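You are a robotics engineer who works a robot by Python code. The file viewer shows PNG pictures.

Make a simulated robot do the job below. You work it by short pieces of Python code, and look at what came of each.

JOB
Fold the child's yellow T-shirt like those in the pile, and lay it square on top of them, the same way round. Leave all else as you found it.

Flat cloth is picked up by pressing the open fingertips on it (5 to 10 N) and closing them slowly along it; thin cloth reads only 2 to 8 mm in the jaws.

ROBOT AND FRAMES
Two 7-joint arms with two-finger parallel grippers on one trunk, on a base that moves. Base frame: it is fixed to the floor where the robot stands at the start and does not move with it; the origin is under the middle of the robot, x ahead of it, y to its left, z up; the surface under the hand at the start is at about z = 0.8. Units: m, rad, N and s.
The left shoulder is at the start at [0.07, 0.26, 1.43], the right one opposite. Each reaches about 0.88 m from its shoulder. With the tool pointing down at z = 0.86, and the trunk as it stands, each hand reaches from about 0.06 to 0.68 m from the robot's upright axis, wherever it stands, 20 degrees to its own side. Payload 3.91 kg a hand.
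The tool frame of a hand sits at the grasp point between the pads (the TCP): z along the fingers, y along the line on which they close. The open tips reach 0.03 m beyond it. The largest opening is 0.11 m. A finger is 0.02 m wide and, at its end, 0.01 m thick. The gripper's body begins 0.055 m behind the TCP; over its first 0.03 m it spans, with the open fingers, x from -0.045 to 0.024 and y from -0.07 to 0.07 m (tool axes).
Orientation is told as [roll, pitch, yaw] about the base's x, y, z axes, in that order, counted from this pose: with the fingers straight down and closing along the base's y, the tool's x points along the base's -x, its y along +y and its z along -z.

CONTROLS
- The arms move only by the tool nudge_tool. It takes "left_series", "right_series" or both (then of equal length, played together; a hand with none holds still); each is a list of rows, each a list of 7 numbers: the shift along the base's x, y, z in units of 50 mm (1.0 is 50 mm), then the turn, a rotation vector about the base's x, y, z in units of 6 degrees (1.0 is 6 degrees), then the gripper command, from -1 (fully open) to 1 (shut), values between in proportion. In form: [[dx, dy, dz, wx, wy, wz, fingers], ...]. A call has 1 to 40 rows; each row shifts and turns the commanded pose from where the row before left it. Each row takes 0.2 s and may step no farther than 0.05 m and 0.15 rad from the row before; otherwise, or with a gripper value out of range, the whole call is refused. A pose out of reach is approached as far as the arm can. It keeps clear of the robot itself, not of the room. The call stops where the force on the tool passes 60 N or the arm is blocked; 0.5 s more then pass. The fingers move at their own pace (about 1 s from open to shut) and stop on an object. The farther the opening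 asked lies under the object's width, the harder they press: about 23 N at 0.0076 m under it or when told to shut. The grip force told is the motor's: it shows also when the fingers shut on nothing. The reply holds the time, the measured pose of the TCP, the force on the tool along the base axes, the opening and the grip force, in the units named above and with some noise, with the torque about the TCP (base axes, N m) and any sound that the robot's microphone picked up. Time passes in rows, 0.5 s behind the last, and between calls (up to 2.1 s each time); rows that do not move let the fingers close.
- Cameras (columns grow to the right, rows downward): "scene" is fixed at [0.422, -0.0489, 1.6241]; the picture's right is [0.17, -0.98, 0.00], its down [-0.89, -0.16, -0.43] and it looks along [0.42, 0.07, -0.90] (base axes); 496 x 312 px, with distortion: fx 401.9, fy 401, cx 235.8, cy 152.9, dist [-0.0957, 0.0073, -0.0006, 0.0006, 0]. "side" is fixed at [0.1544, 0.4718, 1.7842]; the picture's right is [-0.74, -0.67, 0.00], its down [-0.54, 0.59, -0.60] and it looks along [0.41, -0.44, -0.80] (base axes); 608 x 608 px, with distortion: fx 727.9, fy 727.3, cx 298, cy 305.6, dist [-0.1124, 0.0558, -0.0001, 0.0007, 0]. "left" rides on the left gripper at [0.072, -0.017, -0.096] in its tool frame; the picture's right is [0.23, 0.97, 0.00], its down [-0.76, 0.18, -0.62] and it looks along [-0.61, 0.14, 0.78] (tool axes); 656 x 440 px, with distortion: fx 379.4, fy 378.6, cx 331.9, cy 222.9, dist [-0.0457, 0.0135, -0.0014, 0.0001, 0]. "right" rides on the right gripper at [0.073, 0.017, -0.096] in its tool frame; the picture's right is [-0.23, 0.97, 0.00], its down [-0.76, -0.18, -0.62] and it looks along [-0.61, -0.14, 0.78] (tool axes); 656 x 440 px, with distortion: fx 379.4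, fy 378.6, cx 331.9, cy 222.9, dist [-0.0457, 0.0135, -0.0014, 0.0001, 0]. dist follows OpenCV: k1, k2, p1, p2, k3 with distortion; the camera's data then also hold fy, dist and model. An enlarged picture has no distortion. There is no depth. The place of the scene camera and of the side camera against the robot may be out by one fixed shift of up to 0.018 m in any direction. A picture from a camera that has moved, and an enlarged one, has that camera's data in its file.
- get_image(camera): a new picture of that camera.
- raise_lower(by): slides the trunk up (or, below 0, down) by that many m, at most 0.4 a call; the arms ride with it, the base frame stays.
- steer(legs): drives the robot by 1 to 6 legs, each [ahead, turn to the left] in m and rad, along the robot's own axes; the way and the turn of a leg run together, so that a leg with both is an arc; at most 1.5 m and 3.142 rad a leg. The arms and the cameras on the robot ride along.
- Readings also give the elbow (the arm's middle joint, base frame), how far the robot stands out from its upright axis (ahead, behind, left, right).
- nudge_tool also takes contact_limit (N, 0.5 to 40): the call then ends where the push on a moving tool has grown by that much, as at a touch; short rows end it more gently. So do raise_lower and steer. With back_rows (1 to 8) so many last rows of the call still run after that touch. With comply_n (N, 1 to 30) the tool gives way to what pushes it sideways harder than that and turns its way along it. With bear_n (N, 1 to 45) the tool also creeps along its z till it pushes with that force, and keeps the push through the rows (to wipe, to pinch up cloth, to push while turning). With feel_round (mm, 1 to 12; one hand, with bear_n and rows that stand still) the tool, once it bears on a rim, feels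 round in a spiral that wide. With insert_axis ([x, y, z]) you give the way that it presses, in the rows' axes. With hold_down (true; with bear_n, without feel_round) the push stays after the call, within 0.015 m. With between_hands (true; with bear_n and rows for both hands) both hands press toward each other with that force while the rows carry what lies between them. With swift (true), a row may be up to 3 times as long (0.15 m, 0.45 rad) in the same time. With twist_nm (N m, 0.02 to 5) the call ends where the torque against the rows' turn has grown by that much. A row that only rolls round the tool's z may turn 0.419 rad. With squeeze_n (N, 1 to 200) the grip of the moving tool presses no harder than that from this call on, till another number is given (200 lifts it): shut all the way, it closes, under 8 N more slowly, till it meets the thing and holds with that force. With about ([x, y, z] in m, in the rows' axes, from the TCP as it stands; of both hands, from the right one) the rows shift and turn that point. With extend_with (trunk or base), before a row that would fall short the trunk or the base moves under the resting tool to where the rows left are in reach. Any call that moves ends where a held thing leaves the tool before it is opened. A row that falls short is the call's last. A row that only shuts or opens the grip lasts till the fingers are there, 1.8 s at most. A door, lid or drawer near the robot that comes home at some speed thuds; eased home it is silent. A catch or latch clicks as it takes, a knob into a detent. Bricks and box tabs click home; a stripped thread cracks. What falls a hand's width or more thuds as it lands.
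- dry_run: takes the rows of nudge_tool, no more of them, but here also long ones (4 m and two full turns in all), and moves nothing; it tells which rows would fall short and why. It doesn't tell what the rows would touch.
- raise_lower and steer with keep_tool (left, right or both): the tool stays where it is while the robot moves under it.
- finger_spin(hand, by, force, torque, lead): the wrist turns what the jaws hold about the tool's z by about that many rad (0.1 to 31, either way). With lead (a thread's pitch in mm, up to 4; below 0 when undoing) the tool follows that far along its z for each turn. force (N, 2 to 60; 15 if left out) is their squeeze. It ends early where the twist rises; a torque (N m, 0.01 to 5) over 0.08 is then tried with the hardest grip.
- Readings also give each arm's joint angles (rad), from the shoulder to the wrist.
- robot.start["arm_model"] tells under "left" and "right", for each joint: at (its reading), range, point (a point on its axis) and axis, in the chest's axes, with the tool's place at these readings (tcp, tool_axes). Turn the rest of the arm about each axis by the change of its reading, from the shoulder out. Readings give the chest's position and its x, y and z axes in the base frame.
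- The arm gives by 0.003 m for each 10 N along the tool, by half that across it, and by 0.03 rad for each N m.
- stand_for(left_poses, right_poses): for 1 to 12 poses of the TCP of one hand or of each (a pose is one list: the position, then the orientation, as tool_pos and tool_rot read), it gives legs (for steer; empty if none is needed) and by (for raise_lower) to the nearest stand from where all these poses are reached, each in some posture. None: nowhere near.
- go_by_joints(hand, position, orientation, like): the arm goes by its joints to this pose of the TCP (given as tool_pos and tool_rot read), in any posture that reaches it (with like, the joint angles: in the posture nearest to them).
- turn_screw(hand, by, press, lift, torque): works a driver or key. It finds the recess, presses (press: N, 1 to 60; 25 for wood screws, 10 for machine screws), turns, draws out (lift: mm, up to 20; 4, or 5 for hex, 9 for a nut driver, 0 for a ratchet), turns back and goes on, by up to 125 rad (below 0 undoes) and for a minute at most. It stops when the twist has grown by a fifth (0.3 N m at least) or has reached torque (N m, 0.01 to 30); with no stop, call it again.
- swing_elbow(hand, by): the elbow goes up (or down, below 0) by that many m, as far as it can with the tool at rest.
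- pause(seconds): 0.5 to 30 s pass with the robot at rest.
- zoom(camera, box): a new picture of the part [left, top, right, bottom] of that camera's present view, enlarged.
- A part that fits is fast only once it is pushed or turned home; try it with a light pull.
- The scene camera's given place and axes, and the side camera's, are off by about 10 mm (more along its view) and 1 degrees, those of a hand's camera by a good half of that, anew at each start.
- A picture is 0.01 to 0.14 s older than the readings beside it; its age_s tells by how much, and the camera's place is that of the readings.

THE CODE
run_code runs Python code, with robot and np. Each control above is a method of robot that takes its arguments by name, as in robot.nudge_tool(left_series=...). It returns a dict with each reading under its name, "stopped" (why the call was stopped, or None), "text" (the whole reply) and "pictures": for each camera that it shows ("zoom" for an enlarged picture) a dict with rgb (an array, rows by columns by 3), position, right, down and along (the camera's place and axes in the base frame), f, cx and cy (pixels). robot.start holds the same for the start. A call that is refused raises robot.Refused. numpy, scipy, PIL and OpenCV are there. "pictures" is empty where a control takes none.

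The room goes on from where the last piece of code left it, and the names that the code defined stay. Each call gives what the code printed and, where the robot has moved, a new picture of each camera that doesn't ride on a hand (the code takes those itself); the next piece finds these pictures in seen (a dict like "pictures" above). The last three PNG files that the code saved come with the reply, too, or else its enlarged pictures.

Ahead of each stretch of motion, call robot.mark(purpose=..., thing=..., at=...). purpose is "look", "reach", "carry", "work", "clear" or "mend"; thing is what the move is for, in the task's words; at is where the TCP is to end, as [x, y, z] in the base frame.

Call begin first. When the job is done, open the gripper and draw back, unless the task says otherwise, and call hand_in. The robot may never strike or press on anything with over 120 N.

Request:
begin()

```text
The code runs in /workdir/runs/start0.
time: 0.0
left_tool_pos: [0.5418, 0.2417, 0.912]
left_tool_rot: [0.0, 0.0, 0.0]
left_contact_force: [0.0, 0.0, 0.0]
left_wrist_torque: [0.0, 0.0, 0.0]
left_width: 0.11
left_gripper_force: 0.1
left_joint angles: [0.358, -0.012, -0.051, 1.365, 0.049, -1.723, 0.003]
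left_elbow: [0.231, 0.254, 1.086]
right_tool_pos: [0.5566, -0.2618, 0.9356]
right_tool_rot: [0.0, 0.0, 0.0]
right_contact_force: [0.0, 0.0, 0.0]
right_wrist_torque: [0.0, 0.0, 0.0]
right_width: 0.11
right_gripper_force: 0.0
right_joint angles: [0.407, 0.016, -0.063, 1.365, 0.194, -1.773, -0.138]
right_elbow: [0.2481, -0.264, 1.095]
trunk travel left (down, up): [-0.94, 0.0]
robot x, y, heading: [-0.0006, -0.0, -0.003]
stands out: [0.6, 0.28, 0.32, 0.33]
chest position: [0.0002, -0.0001, 1.4299]
chest axes: [[1.0, 0.0, -0.0002], [0.0, 1.0, 0.0], [0.0002, 0.0, 1.0]]
at 0 s; pictures: scene, side
```

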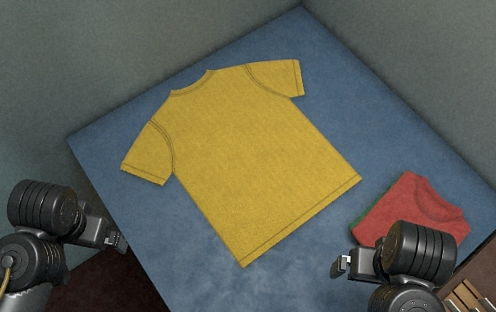

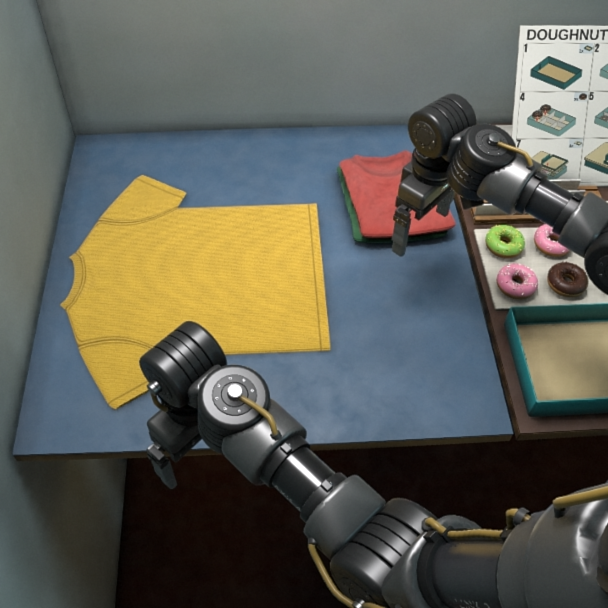

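```python
import numpy as np, cv2, json
from PIL import Image
print(robot.start.keys())
for k,v in robot.start['pictures'].items():
    print(k,{a:b for a,b in v.items() if a!='rgb'})
print(robot.start['arm_model'])
z1=robot.zoom(camera='scene',box=[330,150,490,280])
z2=robot.zoom(camera='side',box=[320,130,480,270])
z3=robot.zoom(camera='side',box=[40,150,350,430])
for i,z in enumerate([z1,z2,z3]):
    p=z['pictures']['zoom']; print(p['rgb'].shape,{a:b for a,b in p.items() if a!='rgb'})
    Image.fromarray(p['rgb']).save(f'z{i}.png')
```

```text
dict_keys(['stopped', 'text', 'time', 'left_tool_pos', 'left_tool_rot', 'left_contact_force', 'left_wrist_torque', 'left_width', 'left_gripper_force', 'left_joint angles', 'left_elbow', 'right_tool_pos', 'right_tool_rot', 'right_contact_force', 'right_wrist_torque', 'right_width', 'right_gripper_force', 'right_joint angles', 'right_elbow', 'trunk travel left (down, up)', 'robot x, y, heading', 'stands out', 'chest position', 'chest axes', 'pictures', 'arm_model'])
scene {'position': array([ 0.422 , -0.0489,  1.6241]), 'right': array([ 0.1742, -0.9847,  0.    ]), 'down': array([-0.8898, -0.1574, -0.4283]), 'along': array([ 0.4217,  0.0746, -0.9037]), 'f': 401.9, 'cx': 235.8, 'cy': 152.9, 'fy': 401.0, 'dist': array([-0.0957,  0.0073, -0.0006,  0.0006,  0.    ]), 'model': 'radial', 'age_s': 0.059}
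right {'position': array([ 0.4837, -0.2454,  1.0309]), 'right': array([2.271e-01, 9.739e-01, 6.000e-04]), 'down': array([ 0.7617, -0.178 ,  0.6229]), 'along': array([ 0.6068, -0.141 , -0.7822]), 'f': 379.4, 'cx': 331.9, 'cy': 222.9, 'fy': 378.6, 'dist': array([-0.0457,  0.0135, -0.0014,  0.0001,  0.    ]), 'model': 'radial', 'age_s': 0.046}
left {'position': array([0.4701, 0.2246, 1.0068]), 'right': array([-2.273e-01,  9.738e-01,  6.000e-04]), 'down': array([0.7618, 0.1775, 0.6231]), 'along': array([ 0.6067,  0.1421, -0.7821]), 'f': 379.4, 'cx': 331.9, 'cy': 222.9, 'fy': 378.6, 'dist': array([-0.0457,  0.0135, -0.0014,  0.0001,  0.    ]), 'model': 'radial', 'age_s': 0.036}
side {'position': array([0.1544, 0.4718, 1.7842]), 'right': array([-0.7381, -0.6747,  0.    ]), 'down': array([-0.5388,  0.5893, -0.602 ]), 'along': array([ 0.4062, -0.4443, -0.7985]), 'f': 727.9, 'cx': 298.0, 'cy': 305.6, 'fy': 727.3, 'dist': array([-1.124e-01,  5.580e-02, -1.000e-04,  7.000e-04,  0.000e+00]), 'model': 'radial', 'age_s': 0.082}
{'left': {'at': [0.35709, -0.01134, -0.05131, 1.3645, 0.04922, -1.72194, 0.00332], 'range': [[-1.15192, 2.96706], [-0.40143, 2.56563], [-2.56563, 2.56563], [0.03491, 2.51327], [-1.46608, 1.46608], [-2.00713, 2.00713], [-3.00197, 3.00197]], 'point': [[0.0698, 0.1878, 0.0001], [0.0698, 0.2602, 0.0001], [0.1095, 0.2589, -0.1063], [0.2311, 0.2543, -0.3436], [0.4649, 0.2421, -0.3393], [0.5415, 0.2418, -0.3277], [0.5415, 0.2418, -0.3827]], 'axis': [[0.0, -1.0, 0.0], [0.9369, 0.0, 0.3497], [-0.3496, 0.0114, 0.9368], [-0.052, -0.9986, -0.0073], [-0.1505, 0.0006, 0.9886], [-0.0034, -1.0, 0.0001], [0.0, 0.0001, 1.0]], 'slides': [False, False, False, False, False, False, False], 'tcp': [0.5415, 0.2418, -0.5177], 'tool_axes': [[-1.0, 0.0, 0.0], [0.0, 1.0, -0.0001], [0.0, -0.0001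, -1.0]]}, 'right': {'at': [0.40631, 0.01518, -0.06301, 1.36502, 0.19391, -1.77343, -0.13823], 'range': [[-1.15192, 2.96706], [-0.40143, 2.56563], [-2.56563, 2.56563], [0.03491, 2.51327], [-1.46608, 1.46608], [-2.00713, 2.00713], [-3.00197, 3.00197]], 'point': [[0.0698, -0.1878, 0.0001], [0.0698, -0.2601, 0.0001], [0.1146, -0.2619, -0.1042], [0.2478, -0.2639, -0.3352], [0.4811, -0.2512, -0.3197], [0.5563, -0.2617, -0.3041], [0.5563, -0.2617, -0.3591]], 'axis': [[0.0, -1.0, 0.0], [-0.9185, 0.0, -0.3954], [0.3953, -0.0152, -0.9184], [0.0519, -0.9979, 0.0389], [0.1996, -0.0278, -0.9795], [-0.1376, -0.9905, 0.0001], [0.0003, -0.0001, -1.0]], 'slides': [False, False, False, False, False, False, False], 'tcp': [0.5563, -0.2617, -0.4941], 'tool_axes': [[-1.0, -0.0002, -0.0003], [-0.0002, 1.0, -0.0001], [0.0003, -0.0001, -1.0]]}}
(312, 496, 3) {'position': array([ 0.422 , -0.0489,  1.6241]), 'right': array([ 0.1742, -0.9847,  0.    ]), 'down': array([-0.8898, -0.1574, -0.4283]), 'along': array([ 0.4217,  0.0746, -0.9037]), 'f': 912.7, 'cx': -133.3, 'cy': 6.6, 'age_s': 0.059}
(608, 608, 3) {'position': array([0.1544, 0.4718, 1.7842]), 'right': array([-0.7381, -0.6747,  0.    ]), 'down': array([-0.5388,  0.5893, -0.602 ]), 'along': array([ 0.4062, -0.4443, -0.7985]), 'f': 2728.4, 'cx': -82.7, 'cy': 704.4, 'age_s': 0.082}
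(608, 608, 3) {'position': array([0.1544, 0.4718, 1.7842]), 'right': array([-0.7381, -0.6747,  0.    ]), 'down': array([-0.5388,  0.5893, -0.602 ]), 'along': array([ 0.4062, -0.4443, -0.7985]), 'f': 1404.0, 'cx': 507.2, 'cy': 334.9, 'age_s': 0.082}
at 0 s; pictures: z0.png, z1.png, z2.png
```

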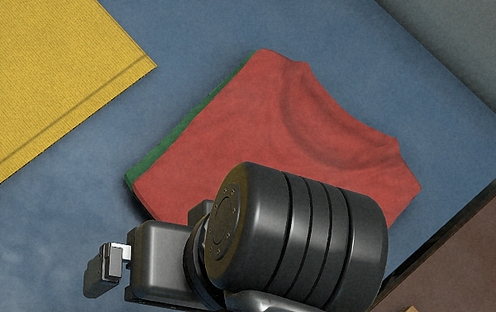

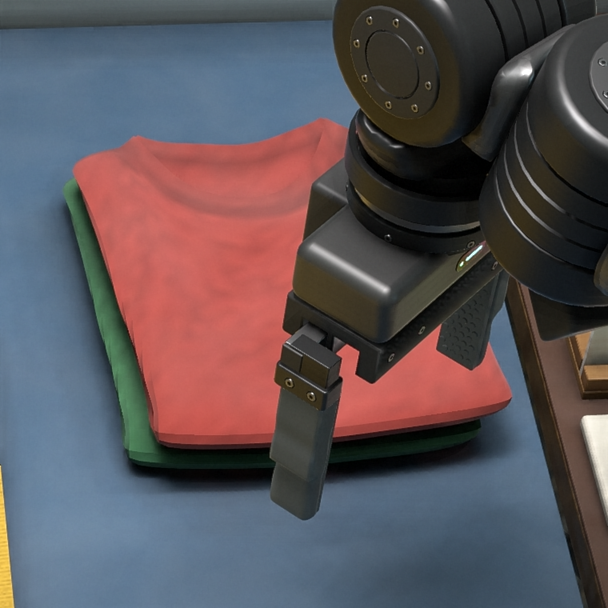

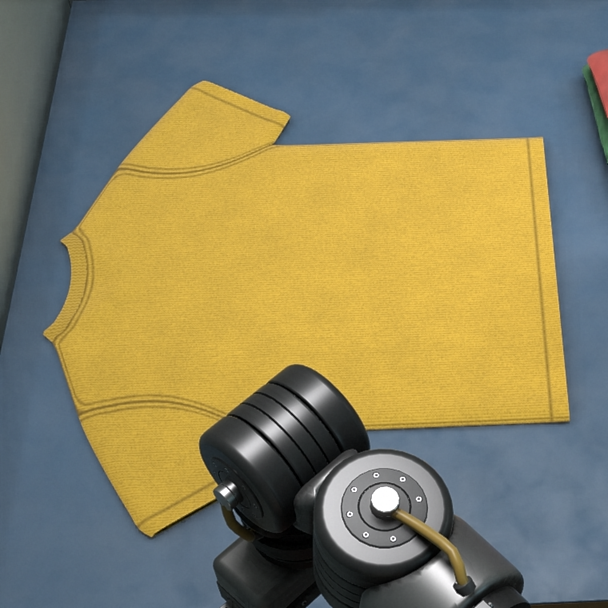

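```python
def Kd(p):
    K=np.array([[p['f'],0,p['cx']],[0,p.get('fy',p['f']),p['cy']],[0,0,1.]])
    return K,np.array(p.get('dist',np.zeros(5)),float)
def Rm(p): return np.array([p['right'],p['down'],p['along']],float)
def ray(p,uv):
    K,d=Kd(p)
    n=cv2.undistortPoints(np.array(uv,float).reshape(-1,1,2),K,d).reshape(-1,2)
    r=np.c_[n,np.ones(len(n))]@Rm(p)
    return r/np.linalg.norm(r,axis=1)[:,None]
def onz(p,uv,z):
    r=ray(p,uv); o=np.array(p['position']); t=(z-o[2])/r[:,2]
    return o+r*t[:,None]
def proj(p,P):
    K,d=Kd(p); P=np.array(P,float).reshape(-1,3)
    c=(P-np.array(p['position']))@Rm(p).T
    x=c[:,0]/c[:,2]; y=c[:,1]/c[:,2]; r2=x*x+y*y
    k=1+d[0]*r2+d[1]*r2*r2+d[4]*r2**3
    xd=x*k+2*d[2]*x*y+d[3]*(r2+2*x*x); yd=y*k+d[2]*(r2+2*y*y)+2*d[3]*x*y
    uv=np.c_[K[0,0]*xd+K[0,2],K[1,1]*yd+K[1,2]]
    uv[(c[:,2]<0.01)|(r2>2.5)]=-1000
    return uv
def tri(ps,uvs):
    A=np.zeros((3,3));b=np.zeros(3)
    for p,uv in zip(ps,uvs):
        r=ray(p,[uv])[0];M=np.eye(3)-np.outer(r,r);A+=M;b+=M@np.array(p['position'])
    X=np.linalg.solve(A,b)
    return X,[np.round(proj(p,X)[0]-uv,1) for p,uv in zip(ps,uvs)]
S0=robot.start['pictures']
sc,sd=S0['scene'],S0['side']
for k in ['left','right']:
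    Image.fromarray(S0[k]['rgb']).save(f'{k}.png')
pairs={'hemfar':((361.5,178),(316.5,203.5)),'hemnear':((244.5,267.5),(329.5,350)),'armfar':((290.5,98),(179,207)),'sleevefar_lo':((304,94),(186,193)),'sleevefar_hi':((298,59),(142,175)),'neckfar':((208,69),(69,256)),'necknear':((170,90),(60,305)),'slnear_hi':((120,168),(114,409)),'tablecorner':((302,4),(75,134)),'tablecorner2':((67,137),(13,455))}
for k,(a,b) in pairs.items():
    X,e=tri([sc,sd],[a,b]);print(k,np.round(X,3),e,np.round(onz(sc,[a],.8),3),np.round(onz(sd,[b],.8),3))
```

```text
hemfar [ 0.782 -0.262  0.822] [array([0.3, 1.2]), array([-1.3, -0.6])] [[ 0.794 -0.267  0.8  ]] [[ 0.793 -0.279  0.8  ]]
hemnear [ 0.557 -0.043  0.801] [array([0.1, 0.4]), array([-0.4, -0.1])] [[ 0.558 -0.043  0.8  ]] [[ 0.557 -0.044  0.8  ]]
armfar [ 0.963 -0.085  0.82 ] [array([-0. , -0.1]), array([0.1, 0.1])] [[ 0.976 -0.086  0.8  ]] [[ 0.98  -0.097  0.8  ]]
sleevefar_lo [ 0.976 -0.115  0.825] [array([-0. , -0.1]), array([0.1, 0.1])] [[ 0.993 -0.118  0.8  ]] [[ 0.998 -0.131  0.8  ]]
sleevefar_hi [ 1.075 -0.09   0.828] [array([0. , 0.1]), array([-0.1, -0.1])] [[ 1.098 -0.092  0.8  ]] [[ 1.102 -0.107  0.8  ]]
neckfar [1.017 0.127 0.817] [array([-0.1, -1.2]), array([1.3, 1.1])] [[1.026 0.129 0.8  ]] [[1.036 0.121 0.8  ]]
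necknear [0.938 0.204 0.819] [array([-0.1, -1. ]), array([1.2, 1. ])] [[0.948 0.209 0.8  ]] [[0.957 0.199 0.8  ]]
slnear_hi [0.722 0.265 0.811] [array([-0.1, -0.6]), array([0.8, 0.5])] [[0.724 0.269 0.8  ]] [[0.73  0.263 0.8  ]]
tablecorner [ 1.28  -0.082  0.818] [array([ 0. , -1.1]), array([1. , 1.2])] [[ 1.295 -0.083  0.8  ]] [[ 1.306 -0.093  0.8  ]]
tablecorner2 [0.779 0.418 0.801] [array([-0.1, -0.4]), array([0.6, 0.4])] [[0.778 0.418 0.8  ]] [[0.781 0.418 0.8  ]]
at 0 s; pictures: left.png, right.png
```

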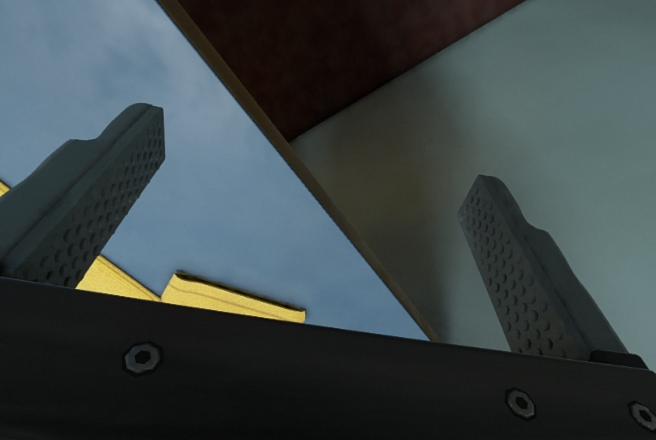

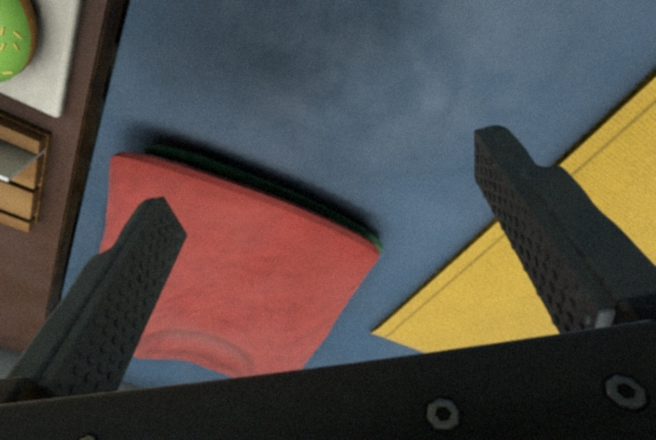

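```python
e=onz(sd,[(13,455),(512,436),(75,134),(500,125)],0.8);print(e)
d=e[1]-e[0];ang=np.arctan2(d[1],d[0]);print(np.degrees(ang))
TH=ang+np.pi/2  # heading toward the table
print(np.degrees(TH))
def setframe(th):
    global TH,EU,EV
    TH=th;EU=np.array([np.cos(th),np.sin(th),0]);EV=np.array([-np.sin(th),np.cos(th),0])
setframe(TH)
def T(P):
    P=np.array(P,float);return np.stack([P@EU,P@EV,P[...,2]],-1)
def B(u,v,z): return u*EU+v*EV+np.array([0,0,z])
def ortho(p,z=0.8,u=(0.1,1.05),v=(-0.2,1.05),s=800,grid=0.1):
    us=np.arange(u[1],u[0],-1/s);vs=np.arange(v[1],v[0],-1/s)
    V,U=np.meshgrid(vs,us);P=U[...,None]*EU+V[...,None]*EV+np.array([0,0,z])
    uv=proj(p,P.reshape(-1,3)).reshape(*U.shape,2).astype(np.float32)
    im=cv2.remap(np.ascontiguousarray(p['rgb']),uv[...,0],uv[...,1],cv2.INTER_CUBIC)
    if grid:
        ov=im.copy()
        for a in np.arange(np.ceil(u[0]/grid)*grid,u[1],grid):
            y=int(round((u[1]-a)*s));cv2.line(ov,(0,y),(im.shape[1],y),(255,255,255),1);cv2.putText(im,f'{a:.2f}',(2,y-2),0,0.4,(255,255,255),1);cv2.putText(ov,f'{a:.2f}',(2,y-2),0,0.4,(255,255,255),1)
        for a in np.arange(np.ceil(v[0]/grid)*grid,v[1],grid):
            x=int(round((v[1]-a)*s));cv2.line(ov,(x,0),(x,im.shape[0]),(255,255,255),1);cv2.putText(im,f'{a:.2f}',(x+2,12),0,0.4,(255,255,255),1);cv2.putText(ov,f'{a:.2f}',(x+2,12),0,0.4,(255,255,255),1)
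        im=cv2.addWeighted(ov,.3,im,.7,0)
    return im
def save(im,n): Image.fromarray(im).save(n+'.png')
print(T(e))
save(ortho(sc),'o1');save(ortho(sd),'o2');save(ortho(S0['right']),'o3')
```

```text
[[ 0.78063893  0.41794039  0.8       ]
 [ 0.25056374 -0.11159033  0.8       ]
 [ 1.30610721 -0.09308757  0.8       ]
 [ 0.66289029 -0.7191159   0.8       ]]
-135.02944146241921
-45.02944146241922
[[ 0.25603106  0.84765524  0.8       ]
 [ 0.25603106  0.09840062  0.8       ]
 [ 0.98893924  0.85824269  0.8       ]
 [ 0.97724624 -0.03925536  0.8       ]]
at 0 s; pictures: o1.png, o2.png, o3.png
```

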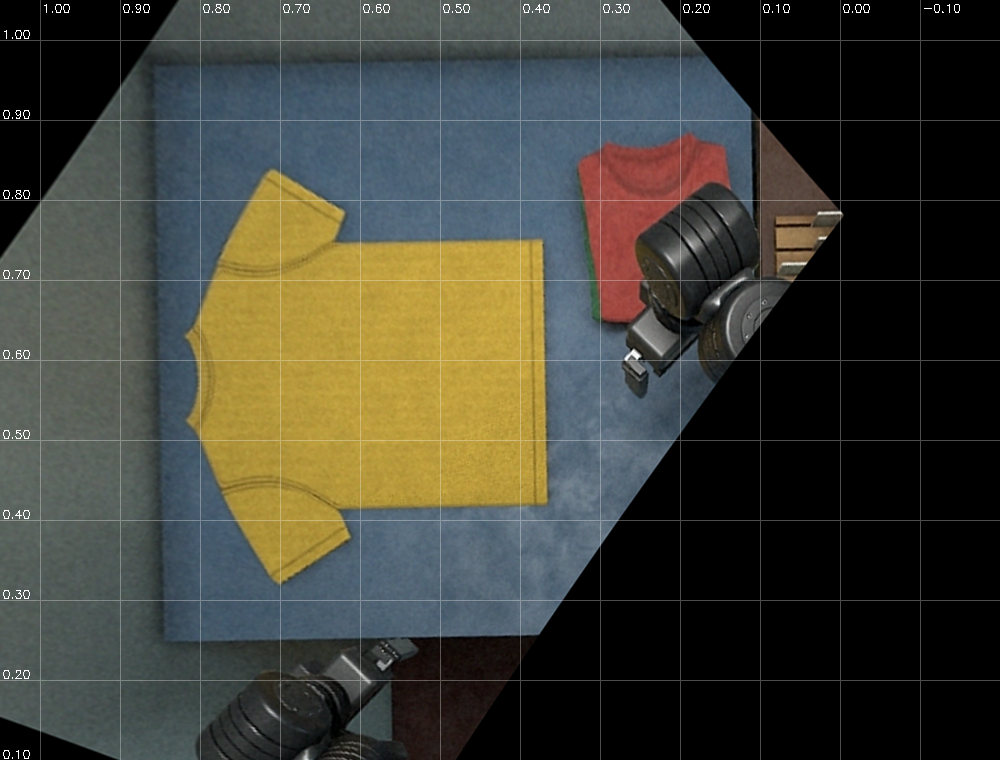

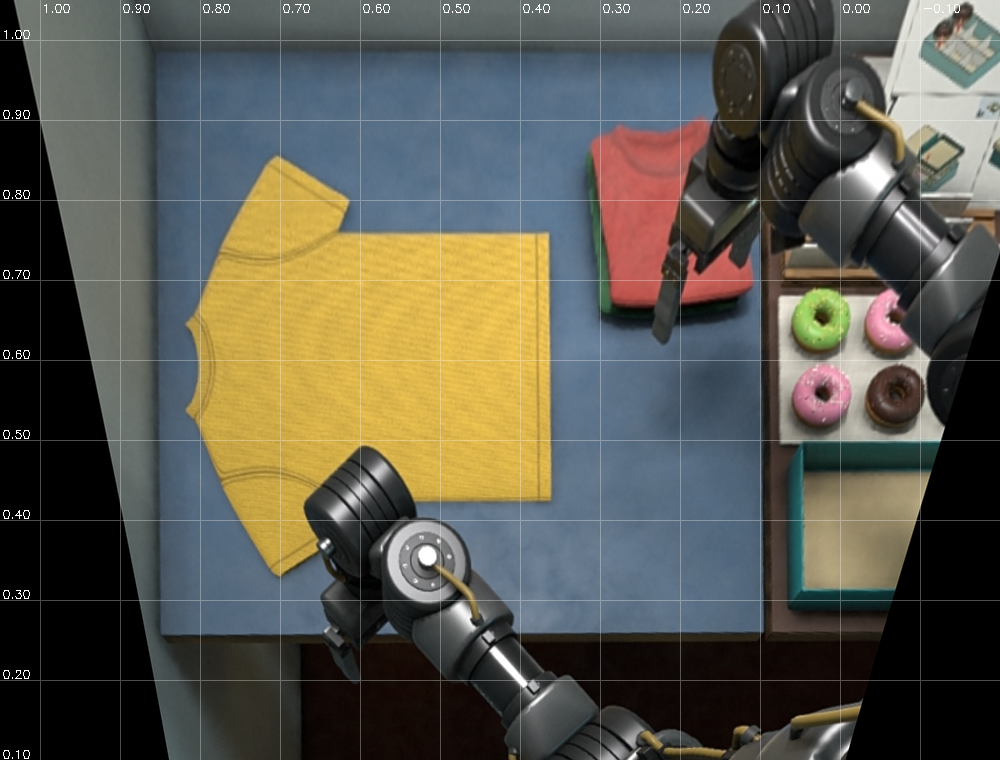

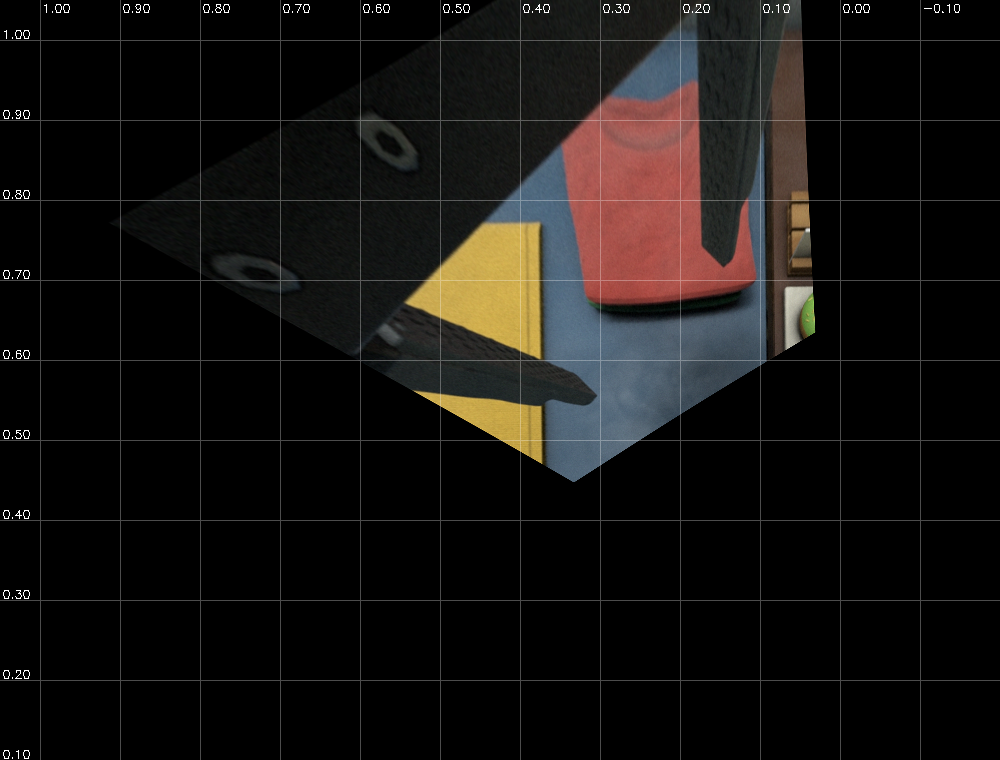

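```python
setframe(np.radians(-45.0))
print('wall floor',T(onz(sd,[(127,462),(116,600)],0.0)),T(onz(S0['left'],[(292,138),(520,2)],0.0)))
print('table edge by left cam',T(onz(S0['left'],[(157,0),(430,340)],0.8)))
for i,(c,b) in enumerate([('side',[45,230,145,330]),('left',[150,240,330,345]),('right',[90,120,420,330])]):
    p=robot.zoom(camera=c,box=b)['pictures']['zoom'];save(p['rgb'],f'z{i}')
```

```text
wall floor [[6.17352165e-01 8.61851674e-01 2.22044605e-16]
 [2.55631632e-01 8.58069214e-01 0.00000000e+00]] [[ 0.52867618  0.84567182  0.        ]
 [-0.12991581  0.84191375  0.        ]]
table edge by left cam [[0.25948661 0.47019536 0.8       ]
 [0.25669198 0.79897174 0.8       ]]
at 0 s; pictures: z0.png, z1.png, z2.png
```

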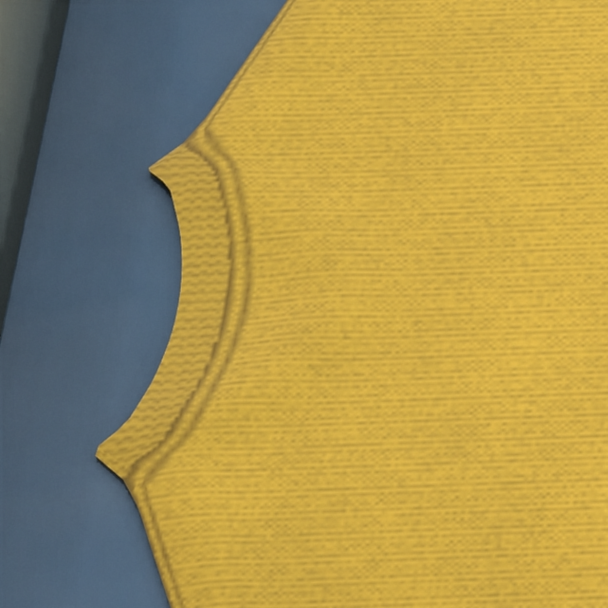

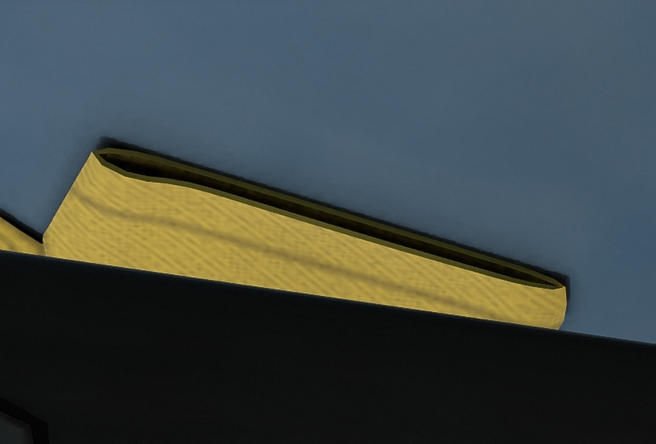

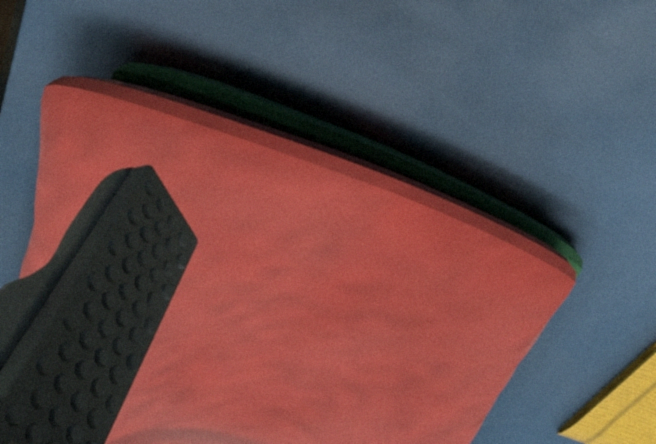

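```python
from scipy.spatial.transform import Rotation as Ro
from scipy.optimize import least_squares
AM=robot.start['arm_model']
R0=np.diag([-1.,1,-1])
def fk(h,q):
    m=AM[h];R=np.eye(3);t=np.zeros(3);pts=[]
    for i in range(7):
        p=np.array(m['point'][i]);a=np.array(m['axis'][i]);a=a/np.linalg.norm(a)
        pts.append(R@p+t)
        Ri=Ro.from_rotvec(a*(q[i]-m['at'][i])).as_matrix()
        t=t+R@(p-Ri@p);R=R@Ri
    return R@np.array(m['tcp'])+t,R@np.array(m['tool_axes']).T,np.array(pts)
def Rt(yaw,tilt_u=0,tilt_v=0):
    # yaw (deg) in table frame; tilt_u>0: hand body leans toward +u; tilt_v>0: leans toward +v
    return Ro.from_rotvec(EV*np.radians(tilt_u)-EU*np.radians(tilt_v))*Ro.from_euler('z',TH+np.radians(yaw))
def pose(u,v,z,R): return list(B(u,v,z))+list(R.as_euler('xyz'))
p=robot.zoom(camera='side',box=[300,400,608,608])['pictures']['zoom'];save((255*(p['rgb']/255.)**0.55).astype(np.uint8),'z0')
for z in (0.1,0.2,0.3,0.5): print(z,np.round(onz(sd,[(445,516),(475,528)],z),3))
L=[pose(0.345,0.69,0.83,Rt(-90)),pose(0.65,0.69,0.85,Rt(-90,35)),pose(0.825,0.69,0.83,Rt(-90)),pose(0.52,0.69,0.85,Rt(-90,-35))]
Rr=[pose(0.44,0.385,0.83,Rt(90)),pose(0.56,0.385,0.85,Rt(90,35)),pose(0.735,0.385,0.83,Rt(90)),pose(0.62,0.385,0.85,Rt(90,-35))]
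r=robot.stand_for(left_poses=L,right_poses=Rr);print(r['text'])
```

```text
0.1 [[ 0.322 -0.236  0.1  ]
 [ 0.251 -0.259  0.1  ]]
0.2 [[ 0.312 -0.194  0.2  ]
 [ 0.245 -0.216  0.2  ]]
0.3 [[ 0.302 -0.152  0.3  ]
 [ 0.239 -0.172  0.3  ]]
0.5 [[ 0.282 -0.068  0.5  ]
 [ 0.228 -0.086  0.5  ]]
legs: [[0.0, 0.278], [0.546, 0.0], [0.0, -1.325]]
by: -0.1
at 0 s; pictures: scene, side, z0.png
```

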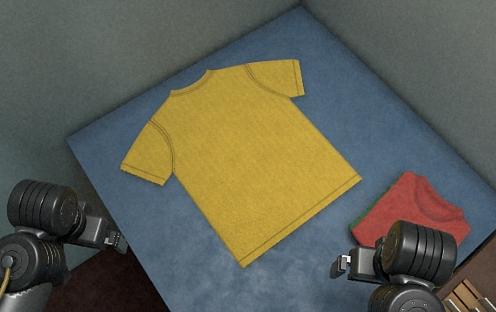

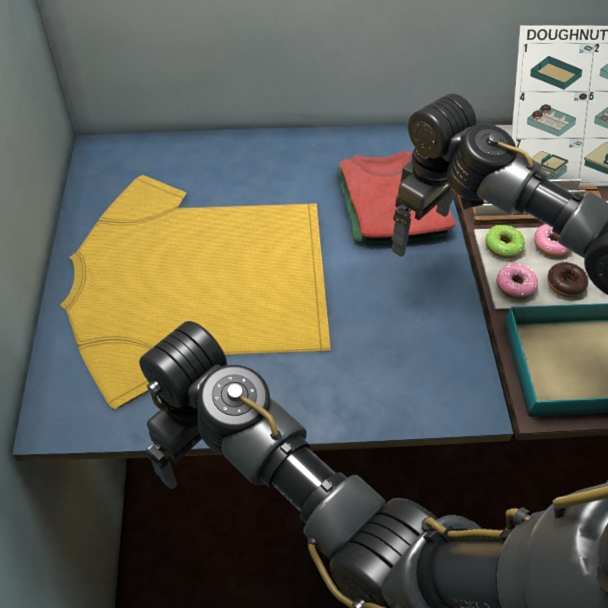

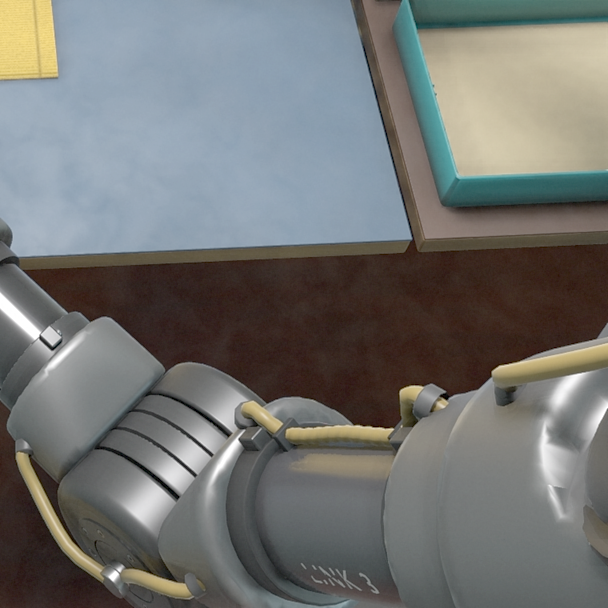

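```python
last=robot.start
def cur(h,r=None):
    r=r or last
    return np.array(r[h+'_tool_pos'],float),Ro.from_euler('xyz',r[h+'_tool_rot'])
def g_of(w): return float(np.clip(1-2*w/0.11,-1,1))
def rows_from(p0,Ra,seq):
    rows=[]
    for p,R,g in seq:
        rows.append([*map(float,(p-p0)/0.05),*map(float,(R*Ra.inv()).as_rotvec()/np.radians(6)),float(g)]);p0,Ra=p,R
    return rows
def emu(st,u,v,z,R):
    su,sv,sh,cz=st
    Q=Ro.from_euler('z',-(TH+np.radians(sh)))
    return Q.apply(B(u-su,v-sv,0))+np.array([0,0,z+1.43-cz]),Q*R
def dry(st,Ls,Rs):
    kw={}
    for h,S in (('left',Ls),('right',Rs)):
        p0,Ra=cur(h)
        kw[h+'_series']=rows_from(p0,Ra,[(*emu(st,*s),0) for s in S])
    r=robot.dry_run(**kw);return r
r=dry((0.03,0.40,0,1.43),[(0.345,0.69,0.83,Rt(-90)),(0.5,0.69,0.95,Rt(-90,15)),(0.65,0.69,0.85,Rt(-90,35))],[(0.44,0.385,0.83,Rt(90)),(0.5,0.385,0.88,Rt(90,15)),(0.56,0.385,0.85,Rt(90,35))])
print(r.keys());print(r['text'])
r=dry((0.03,0.40,0,1.43),[(0.345,0.69,0.83,Rt(90)),(0.5,0.69,0.95,Rt(90,15)),(0.65,0.69,0.85,Rt(90,35))],[(0.44,0.385,0.83,Rt(-90)),(0.5,0.385,0.88,Rt(-90,15)),(0.56,0.385,0.85,Rt(-90,35))])
print(r['text'])
r=dry((0.11,0.40,0,1.23),[(0.825,0.69,0.83,Rt(-90)),(0.67,0.69,0.95,Rt(-90,-15)),(0.52,0.69,0.85,Rt(-90,-35))],[(0.735,0.385,0.83,Rt(90)),(0.67,0.385,0.88,Rt(90,-15)),(0.62,0.385,0.85,Rt(90,-35))])
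print(r['text'])
```

```text
dict_keys(['stopped', 'text', 'left hand would fall short', 'right hand would fall short', 'pictures'])
left hand would fall short: row 2, 3 (row 2: joint 6 at its end (1 is at the shoulder); short by 0.049 m and 0.07 rad; the last pose is in reach with the trunk moved by -0.25 m; with extend_with the robot looks for a place from which the rows are in reach)
right hand would fall short: row 3 (row 3: the arm is stretched; short by 0.036 m and 0.192 rad; the last pose is in reach with the trunk moved by -0.15 m; with extend_with the robot looks for a place from which the rows are in reach)
left hand would fall short: row 2, 3 (row 2: joint 6 at its end (1 is at the shoulder); short by 0.049 m and 0.07 rad; the last pose is in reach with the trunk moved by -0.25 m; with extend_with the robot looks for a place from which the rows are in reach)
right hand would fall short: row 2, 3 (row 2: the arm would meet the robot's body; short by 0.068 m and 0.227 rad; the last pose is in reach with the trunk moved by -0.3 m; with extend_with the robot looks for a place from which the rows are in reach)
left hand would fall short: row 2, 3 (row 2: joint 6 at its end (1 is at the shoulder); short by 0.078 m and 0.105 rad; another posture of the arm reaches the last pose; with extend_with the robot looks for a place from which the rows are in reach)
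right hand would fall short: row 2, 3 (row 2: the arm would meet the robot's body; short by 0.056 m and 0.192 rad; another posture of the arm reaches the last pose; with extend_with the robot looks for a place from which the rows are in reach)
at 0 s; pictures: scene, side
```

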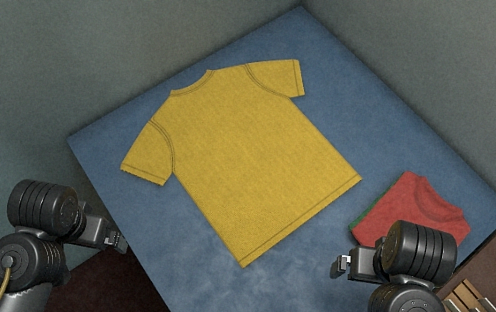

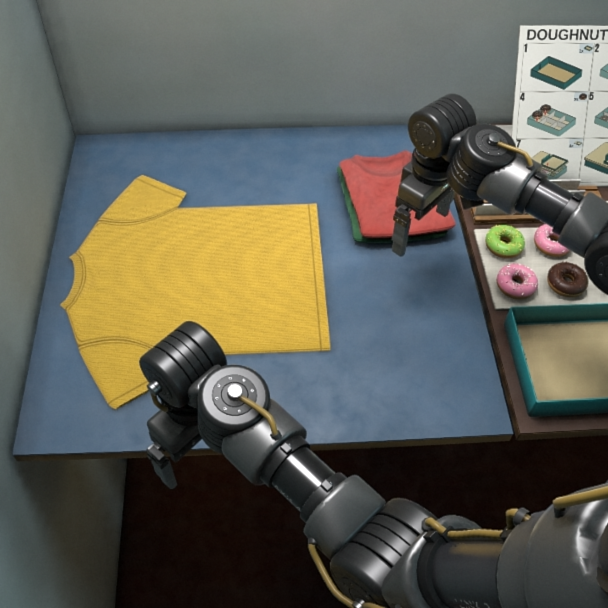

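```python
def dry1(h,seq):
    p0,Ra=cur(h)
    r=robot.dry_run(**{h+'_series':rows_from(p0,Ra,seq)});return r['text']
I=Ro.identity()
for y in (0.0,0.08,0.16):
    xs=[0.3,0.2,0.15,0.12,0.09,0.06,0.03,0.0,-0.04,-0.08]
    print(y,dry1('left',[(np.array([x,y,0.80]),I,0) for x in xs]))
for st in [(0.14,0.40,0,1.43),(0.18,0.40,0,1.43),(0.18,0.42,0,1.38)]:
  for yl,yr in [(-90,90),(90,-90),(90,90),(-90,-90)]:
    r=dry(st,[(0.345,0.69,0.83,Rt(yl)),(0.42,0.69,0.91,Rt(yl,0)),(0.5,0.69,0.93,Rt(yl,0)),(0.58,0.69,0.90,Rt(yl,12)),(0.65,0.69,0.845,Rt(yl,25))],[(0.44,0.385,0.83,Rt(yr)),(0.47,0.385,0.865,Rt(yr)),(0.5,0.385,0.875,Rt(yr,0)),(0.53,0.385,0.865,Rt(yr,12)),(0.56,0.385,0.845,Rt(yr,25))])
    print(st,yl,yr,r['text'][:420].replace('with extend_with the robot looks for a place from which the rows are in reach',''))
```

```text
0.0 left hand would fall short: row 7, 8, 9, 10 (row 7: the arm would meet the robot's body; short by 0.009 m and 0.0 rad; no clear posture reaches the last pose from here; it does with the base 0.2 m ahead and 0.0 to the left; with extend_with the robot looks for a place from which the rows are in reach)
0.08 left hand would fall short: row 7, 8, 9, 10 (row 7: the arm would meet the robot's body; short by 0.009 m and 0.0 rad; no clear posture reaches the last pose from here; it does with the base 0.2 m ahead and 0.0 to the left; with extend_with the robot looks for a place from which the rows are in reach)
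0.16 left hand would fall short: row 9, 10 (row 9: the arm would meet the robot's body; short by 0.008 m and 0.0 rad; no clear posture reaches the last pose from here; it does with the base -0.1 m ahead and 0.0 to the left; with extend_with the robot looks for a place from which the rows are in reach)
(0.14, 0.4, 0, 1.43) -90 90 right hand would fall short: row 4, 5 (row 4: the arm would meet the robot's body; short by 0.022 m and 0.14 rad; another posture of the arm reaches the last pose; )
(0.14, 0.4, 0, 1.43) 90 -90 right hand would fall short: row 4, 5 (row 4: the arm would meet the robot's body; short by 0.018 m and 0.122 rad; the last pose is in reach with the trunk moved by -0.05 m; )
(0.14, 0.4, 0, 1.43) 90 90 right hand would fall short: row 4, 5 (row 4: the arm would meet the robot's body; short by 0.022 m and 0.14 rad; another posture of the arm reaches the last pose; )
(0.14, 0.4, 0, 1.43) -90 -90 right hand would fall short: row 4, 5 (row 4: the arm would meet the robot's body; short by 0.018 m and 0.122 rad; the last pose is in reach with the trunk moved by -0.05 m; )
(0.18, 0.4, 0, 1.43) -90 90 right hand would fall short: row 4, 5 (row 4: the arm would meet the robot's body; short by 0.015 m and 0.105 rad; another posture of the arm reaches the last pose; )
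(0.18, 0.4, 0, 1.43) 90 -90 right hand would fall short: row 5 (row 5: the arm would meet the robot's body; short by 0.037 m and 0.227 rad; another posture of the arm reaches the last pose; )
(0.18, 0.4, 0, 1.43) 90 90 right hand would fall short: row 4, 5 (row 4: the arm would meet the robot's body; short by 0.015 m and 0.105 rad; another posture of the arm reaches the last pose; )
(0.18, 0.4, 0, 1.43) -90 -90 right hand would fall short: row 5 (row 5: the arm would meet the robot's body; short by 0.037 m and 0.227 rad; another posture of the arm reaches the last pose; )
(0.18, 0.42, 0, 1.38) -90 90 left hand would fall short: row 3, 4, 5 (row 3: joint 6 at its end (1 is at the shoulder); short by 0.029 m and 0.0 rad; another posture of the arm reaches the last pose; )
right hand would fall short: row 1, 2, 3, 4, 5 (row 1: the arm would meet the robot's body; short by 0.32 m and 1.344 rad; another posture of the arm reaches the last pos
(0.18, 0.42, 0, 1.38) 90 -90 left hand would fall short: row 3, 4, 5 (row 3: joint 6 at its end (1 is at the shoulder); short by 0.029 m and 0.0 rad; another posture of the arm reaches the last pose; )
right hand would fall short: row 5 (row 5: the arm would meet the robot's body; short by 0.025 m and 0.14 rad; another posture of the arm reaches the last pose; with exte
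(0.18, 0.42, 0, 1.38) 90 90 left hand would fall short: row 3, 4, 5 (row 3: joint 6 at its end (1 is at the shoulder); short by 0.029 m and 0.0 rad; another posture of the arm reaches the last pose; )
right hand would fall short: row 1, 2, 3, 4, 5 (row 1: the arm would meet the robot's body; short by 0.32 m and 1.344 rad; another posture of the arm reaches the last pos
(0.18, 0.42, 0, 1.38) -90 -90 left hand would fall short: row 3, 4, 5 (row 3: joint 6 at its end (1 is at the shoulder); short by 0.029 m and 0.0 rad; another posture of the arm reaches the last pose; )
right hand would fall short: row 5 (row 5: the arm would meet the robot's body; short by 0.025 m and 0.14 rad; another posture of the arm reaches the last pose; with exte
at 0 s; pictures: scene, side
```

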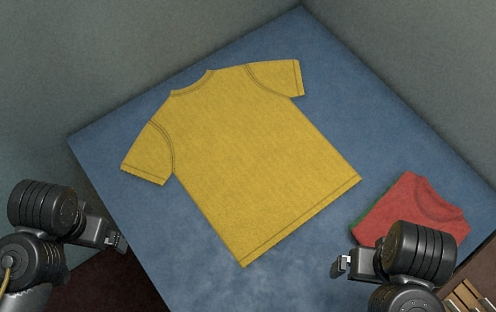

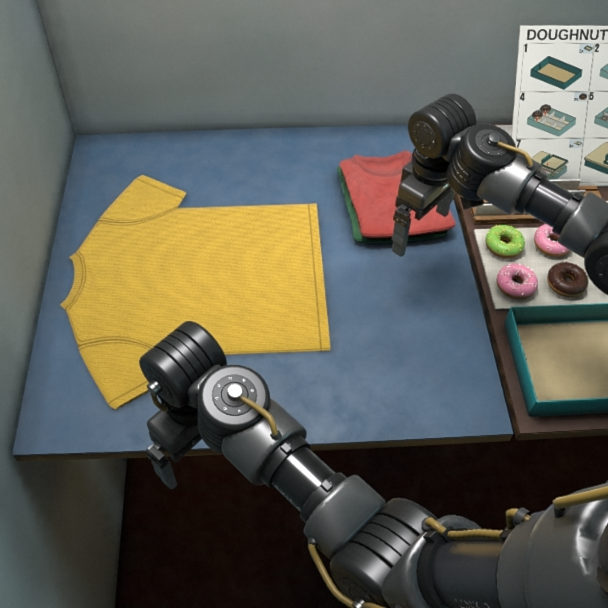

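```python
def ik(h,p,R,q0,wq=0.02,elb=None):
    m=AM[h];lo,hi=np.array(m['range']).T
    Rd=R.as_matrix()@R0
    def f(q):
        t,Rr,pts=fk(h,q)
        r=[(t-p)*10,Ro.from_matrix(Rr@Rd.T).as_rotvec()*2,wq*(q-q0)]
        if elb is not None: r.append([0.5*(abs(pts[3][1])-elb)])
        return np.concatenate(r)
    s=least_squares(f,np.clip(q0,lo+1e-3,hi-1e-3),bounds=(lo,hi))
    t,Rr,pts=fk(h,s.x)
    return s.x,np.linalg.norm(t-p),np.linalg.norm(Ro.from_matrix(Rr@Rd.T).as_rotvec()),pts
def chain(st,h,S,elb=None):
    q=np.array(AM[h]['at']);su,sv,sh,cz=st
    for s in S:
        p,R=emu(st,*s);p=p-np.array([0,0,1.43])
        q,ep,er,pts=ik(h,p,R,q,elb=elb)
        e=Ro.from_euler('z',np.radians(sh)).apply(pts[3])+np.array([su,sv,cz])
        print(' ',h[0],np.round(s[:3],3),'q',np.round(q,2),'err %.3f %.2f'%(ep,er),'elbow',np.round(e,2))
def near(yl,yr,a=20):
    return [(0.345,0.69,0.83,Rt(yl)),(0.42,0.69,0.90,Rt(yl,0)),(0.5,0.69,0.92,Rt(yl,0)),(0.58,0.69,0.89,Rt(yl,a/2)),(0.65,0.69,0.845,Rt(yl,a))],[(0.44,0.385,0.83,Rt(yr)),(0.47,0.385,0.86,Rt(yr)),(0.5,0.385,0.87,Rt(yr,0)),(0.53,0.385,0.86,Rt(yr,a/2)),(0.56,0.385,0.845,Rt(yr,a))]
def far(yl,yr,a=-35):
    return [(0.825,0.69,0.83,Rt(yl)),(0.75,0.69,0.90,Rt(yl,a/4)),(0.67,0.69,0.92,Rt(yl,a/2)),(0.52,0.69,0.845,Rt(yl,a))],[(0.735,0.385,0.83,Rt(yr)),(0.70,0.385,0.86,Rt(yr,a/4)),(0.67,0.385,0.87,Rt(yr,a/2)),(0.62,0.385,0.845,Rt(yr,a))]
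st=(0.17,0.42,0,1.43)
a,b=near(-90,-90,25);chain(st,'left',a);chain(st,'right',b);print();chain(st,'right',b,elb=0.42)
st=(0.17,0.42,0,1.33)
a,b=far(-90,-90);chain(st,'left',a);chain(st,'right',b)
def short(t): return t.replace('; with extend_with the robot looks for a place from which the rows are in reach','')
def dryh(st,h,S): return short(dry1(h,[(*emu(st,*s),0) for s in S]))
st=(0.17,0.42,0,1.43)
for yr in (-90,90):
  for a_ in (10,15,20,25,35):
    print(yr,a_,dryh(st,'right',near(0,yr,a_)[1]),'|',dryh(st,'left',near(yr,yr,a_)[0]))
```

```text
l [0.345 0.69  0.83 ] q [-0.53  0.16  0.09  1.98 -1.03 -1.35 -0.55] err 0.000 0.00 elbow [0.08 0.74 1.09]
  l [0.42 0.69 0.9 ] q [-0.33 -0.33  0.5   2.15 -0.72 -1.74 -1.43] err 0.000 0.00 elbow [0.15 0.57 1.08]
  l [0.5  0.69 0.92] q [-0.12 -0.28  0.45  2.04 -0.69 -1.88 -1.39] err 0.000 0.00 elbow [0.22 0.59 1.06]
  l [0.58 0.69 0.89] q [ 0.15 -0.13  0.33  1.59 -0.62 -1.98 -1.26] err 0.000 0.00 elbow [0.33 0.64 1.06]
  l [0.65  0.69  0.845] q [ 0.47  0.01  0.15  0.9  -0.45 -1.83 -1.23] err 0.000 0.00 elbow [0.44 0.69 1.11]
  r [0.44  0.385 0.83 ] q [-0.   -0.07 -1.05  1.5   1.47 -1.53  1.15] err 0.000 0.00 elbow [0.25 0.21 1.05]
  r [0.47  0.385 0.86 ] q [ 0.19  0.03 -1.27  1.57  1.45 -1.77  1.4 ] err 0.000 0.00 elbow [0.32 0.18 1.06]
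  r [0.5   0.385 0.87 ] q [ 0.24  0.01 -1.22  1.54  1.42 -1.8   1.37] err 0.000 0.00 elbow [0.34 0.18 1.06]
  r [0.53  0.385 0.86 ] q [ 0.27 -0.12 -0.93  1.27  1.28 -1.9   1.2 ] err 0.000 0.00 elbow [0.36 0.23 1.08]
  r [0.56  0.385 0.845] q [ 0.37 -0.28 -0.59  0.9   1.04 -1.85  1.15] err 0.000 0.00 elbow [0.39 0.28 1.11]

  r [0.44  0.385 0.83 ] q [-0.06  0.08 -0.93  1.67  0.34 -1.57  2.16] err 0.000 0.00 elbow [0.24 0.15 1.05]
  r [0.47  0.385 0.86 ] q [ 0.01  0.07 -0.94  1.71  0.47 -1.68  2.05] err 0.000 0.00 elbow [0.26 0.16 1.05]
  r [0.5   0.385 0.87 ] q [ 0.07  0.03 -0.92  1.67  0.58 -1.71  1.92] err 0.000 0.00 elbow [0.29 0.17 1.05]
  r [0.53  0.385 0.86 ] q [ 0.16 -0.12 -0.74  1.41  0.7  -1.83  1.62] err 0.001 0.00 elbow [0.32 0.22 1.06]
  r [0.56  0.385 0.845] q [ 0.27 -0.25 -0.42  1.1   0.35 -1.85  1.71] err 0.001 0.00 elbow [0.37 0.27 1.09]
  l [0.825 0.69  0.83 ] q [ 0.8   0.08 -0.02  0.66 -0.54 -1.43 -1.08] err 0.000 0.00 elbow [0.53 0.71 1.09]
  l [0.75 0.69 0.9 ] q [ 0.46 -0.07  0.26  1.51 -0.61 -1.83 -1.21] err 0.000 0.00 elbow [0.43 0.66 1.  ]
  l [0.67 0.69 0.92] q [ 0.23 -0.2   0.37  1.95 -0.62 -1.85 -1.35] err 0.000 0.00 elbow [0.35 0.61 0.97]
  l [0.52  0.69  0.845] q [-0.37 -0.36  0.45  2.2  -0.47 -1.15 -1.68] err 0.000 0.00 elbow [0.14 0.56 0.99]
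  r [0.735 0.385 0.83 ] q [ 0.64 -0.39 -0.34  0.79  1.08 -1.47  1.  ] err 0.000 0.00 elbow [0.47 0.31 1.07]
  r [0.7   0.385 0.86 ] q [ 0.53 -0.19 -0.81  1.21  1.34 -1.72  1.05] err 0.000 0.00 elbow [0.44 0.26 1.02]
  r [0.67  0.385 0.87 ] q [ 0.52 -0.04 -1.12  1.46  1.46 -1.74  1.22] err 0.000 0.00 elbow [0.44 0.2  1.01]
  r [0.62  0.385 0.845] q [ 0.32  0.04 -1.27  1.66  1.42 -1.3   1.41] err 0.000 0.00 elbow [0.37 0.17 0.97]
-90 10 right hand would fall short: row 5 (row 5: the arm would meet the robot's body; short by 0.018 m and 0.052 rad; another posture of the arm reaches the last pose) | every row is in reach
-90 15 right hand would fall short: row 5 (row 5: the arm would meet the robot's body; short by 0.022 m and 0.087 rad; another posture of the arm reaches the last pose) | every row is in reach
-90 20 right hand would fall short: row 5 (row 5: the arm would meet the robot's body; short by 0.027 m and 0.14 rad; another posture of the arm reaches the last pose) | every row is in reach
-90 25 right hand would fall short: row 5 (row 5: the arm would meet the robot's body; short by 0.031 m and 0.192 rad; another posture of the arm reaches the last pose) | every row is in reach
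-90 35 right hand would fall short: row 5 (row 5: the arm would meet the robot's body; short by 0.036 m and 0.332 rad; the last pose is in reach with the trunk moved by -0.05 m) | every row is in reach
90 10 right hand would fall short: row 5 (row 5: the arm would meet the robot's body; short by 0.022 m and 0.052 rad; another posture of the arm reaches the last pose) | every row is in reach
90 15 right hand would fall short: row 5 (row 5: the arm would meet the robot's body; short by 0.034 m and 0.14 rad; another posture of the arm reaches the last pose) | every row is in reach
90 20 right hand would fall short: row 4, 5 (row 4: the arm would meet the robot's body; short by 0.008 m and 0.052 rad; another posture of the arm reaches the last pose) | every row is in reach
90 25 right hand would fall short: row 4, 5 (row 4: the arm would meet the robot's body; short by 0.013 m and 0.087 rad; another posture of the arm reaches the last pose) | every row is in reach
90 35 right hand would fall short: row 4, 5 (row 4: the arm would meet the robot's body; short by 0.018 m and 0.175 rad; another posture of the arm reaches the last pose) | every row is in reach
at 0 s; pictures: scene, side
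```

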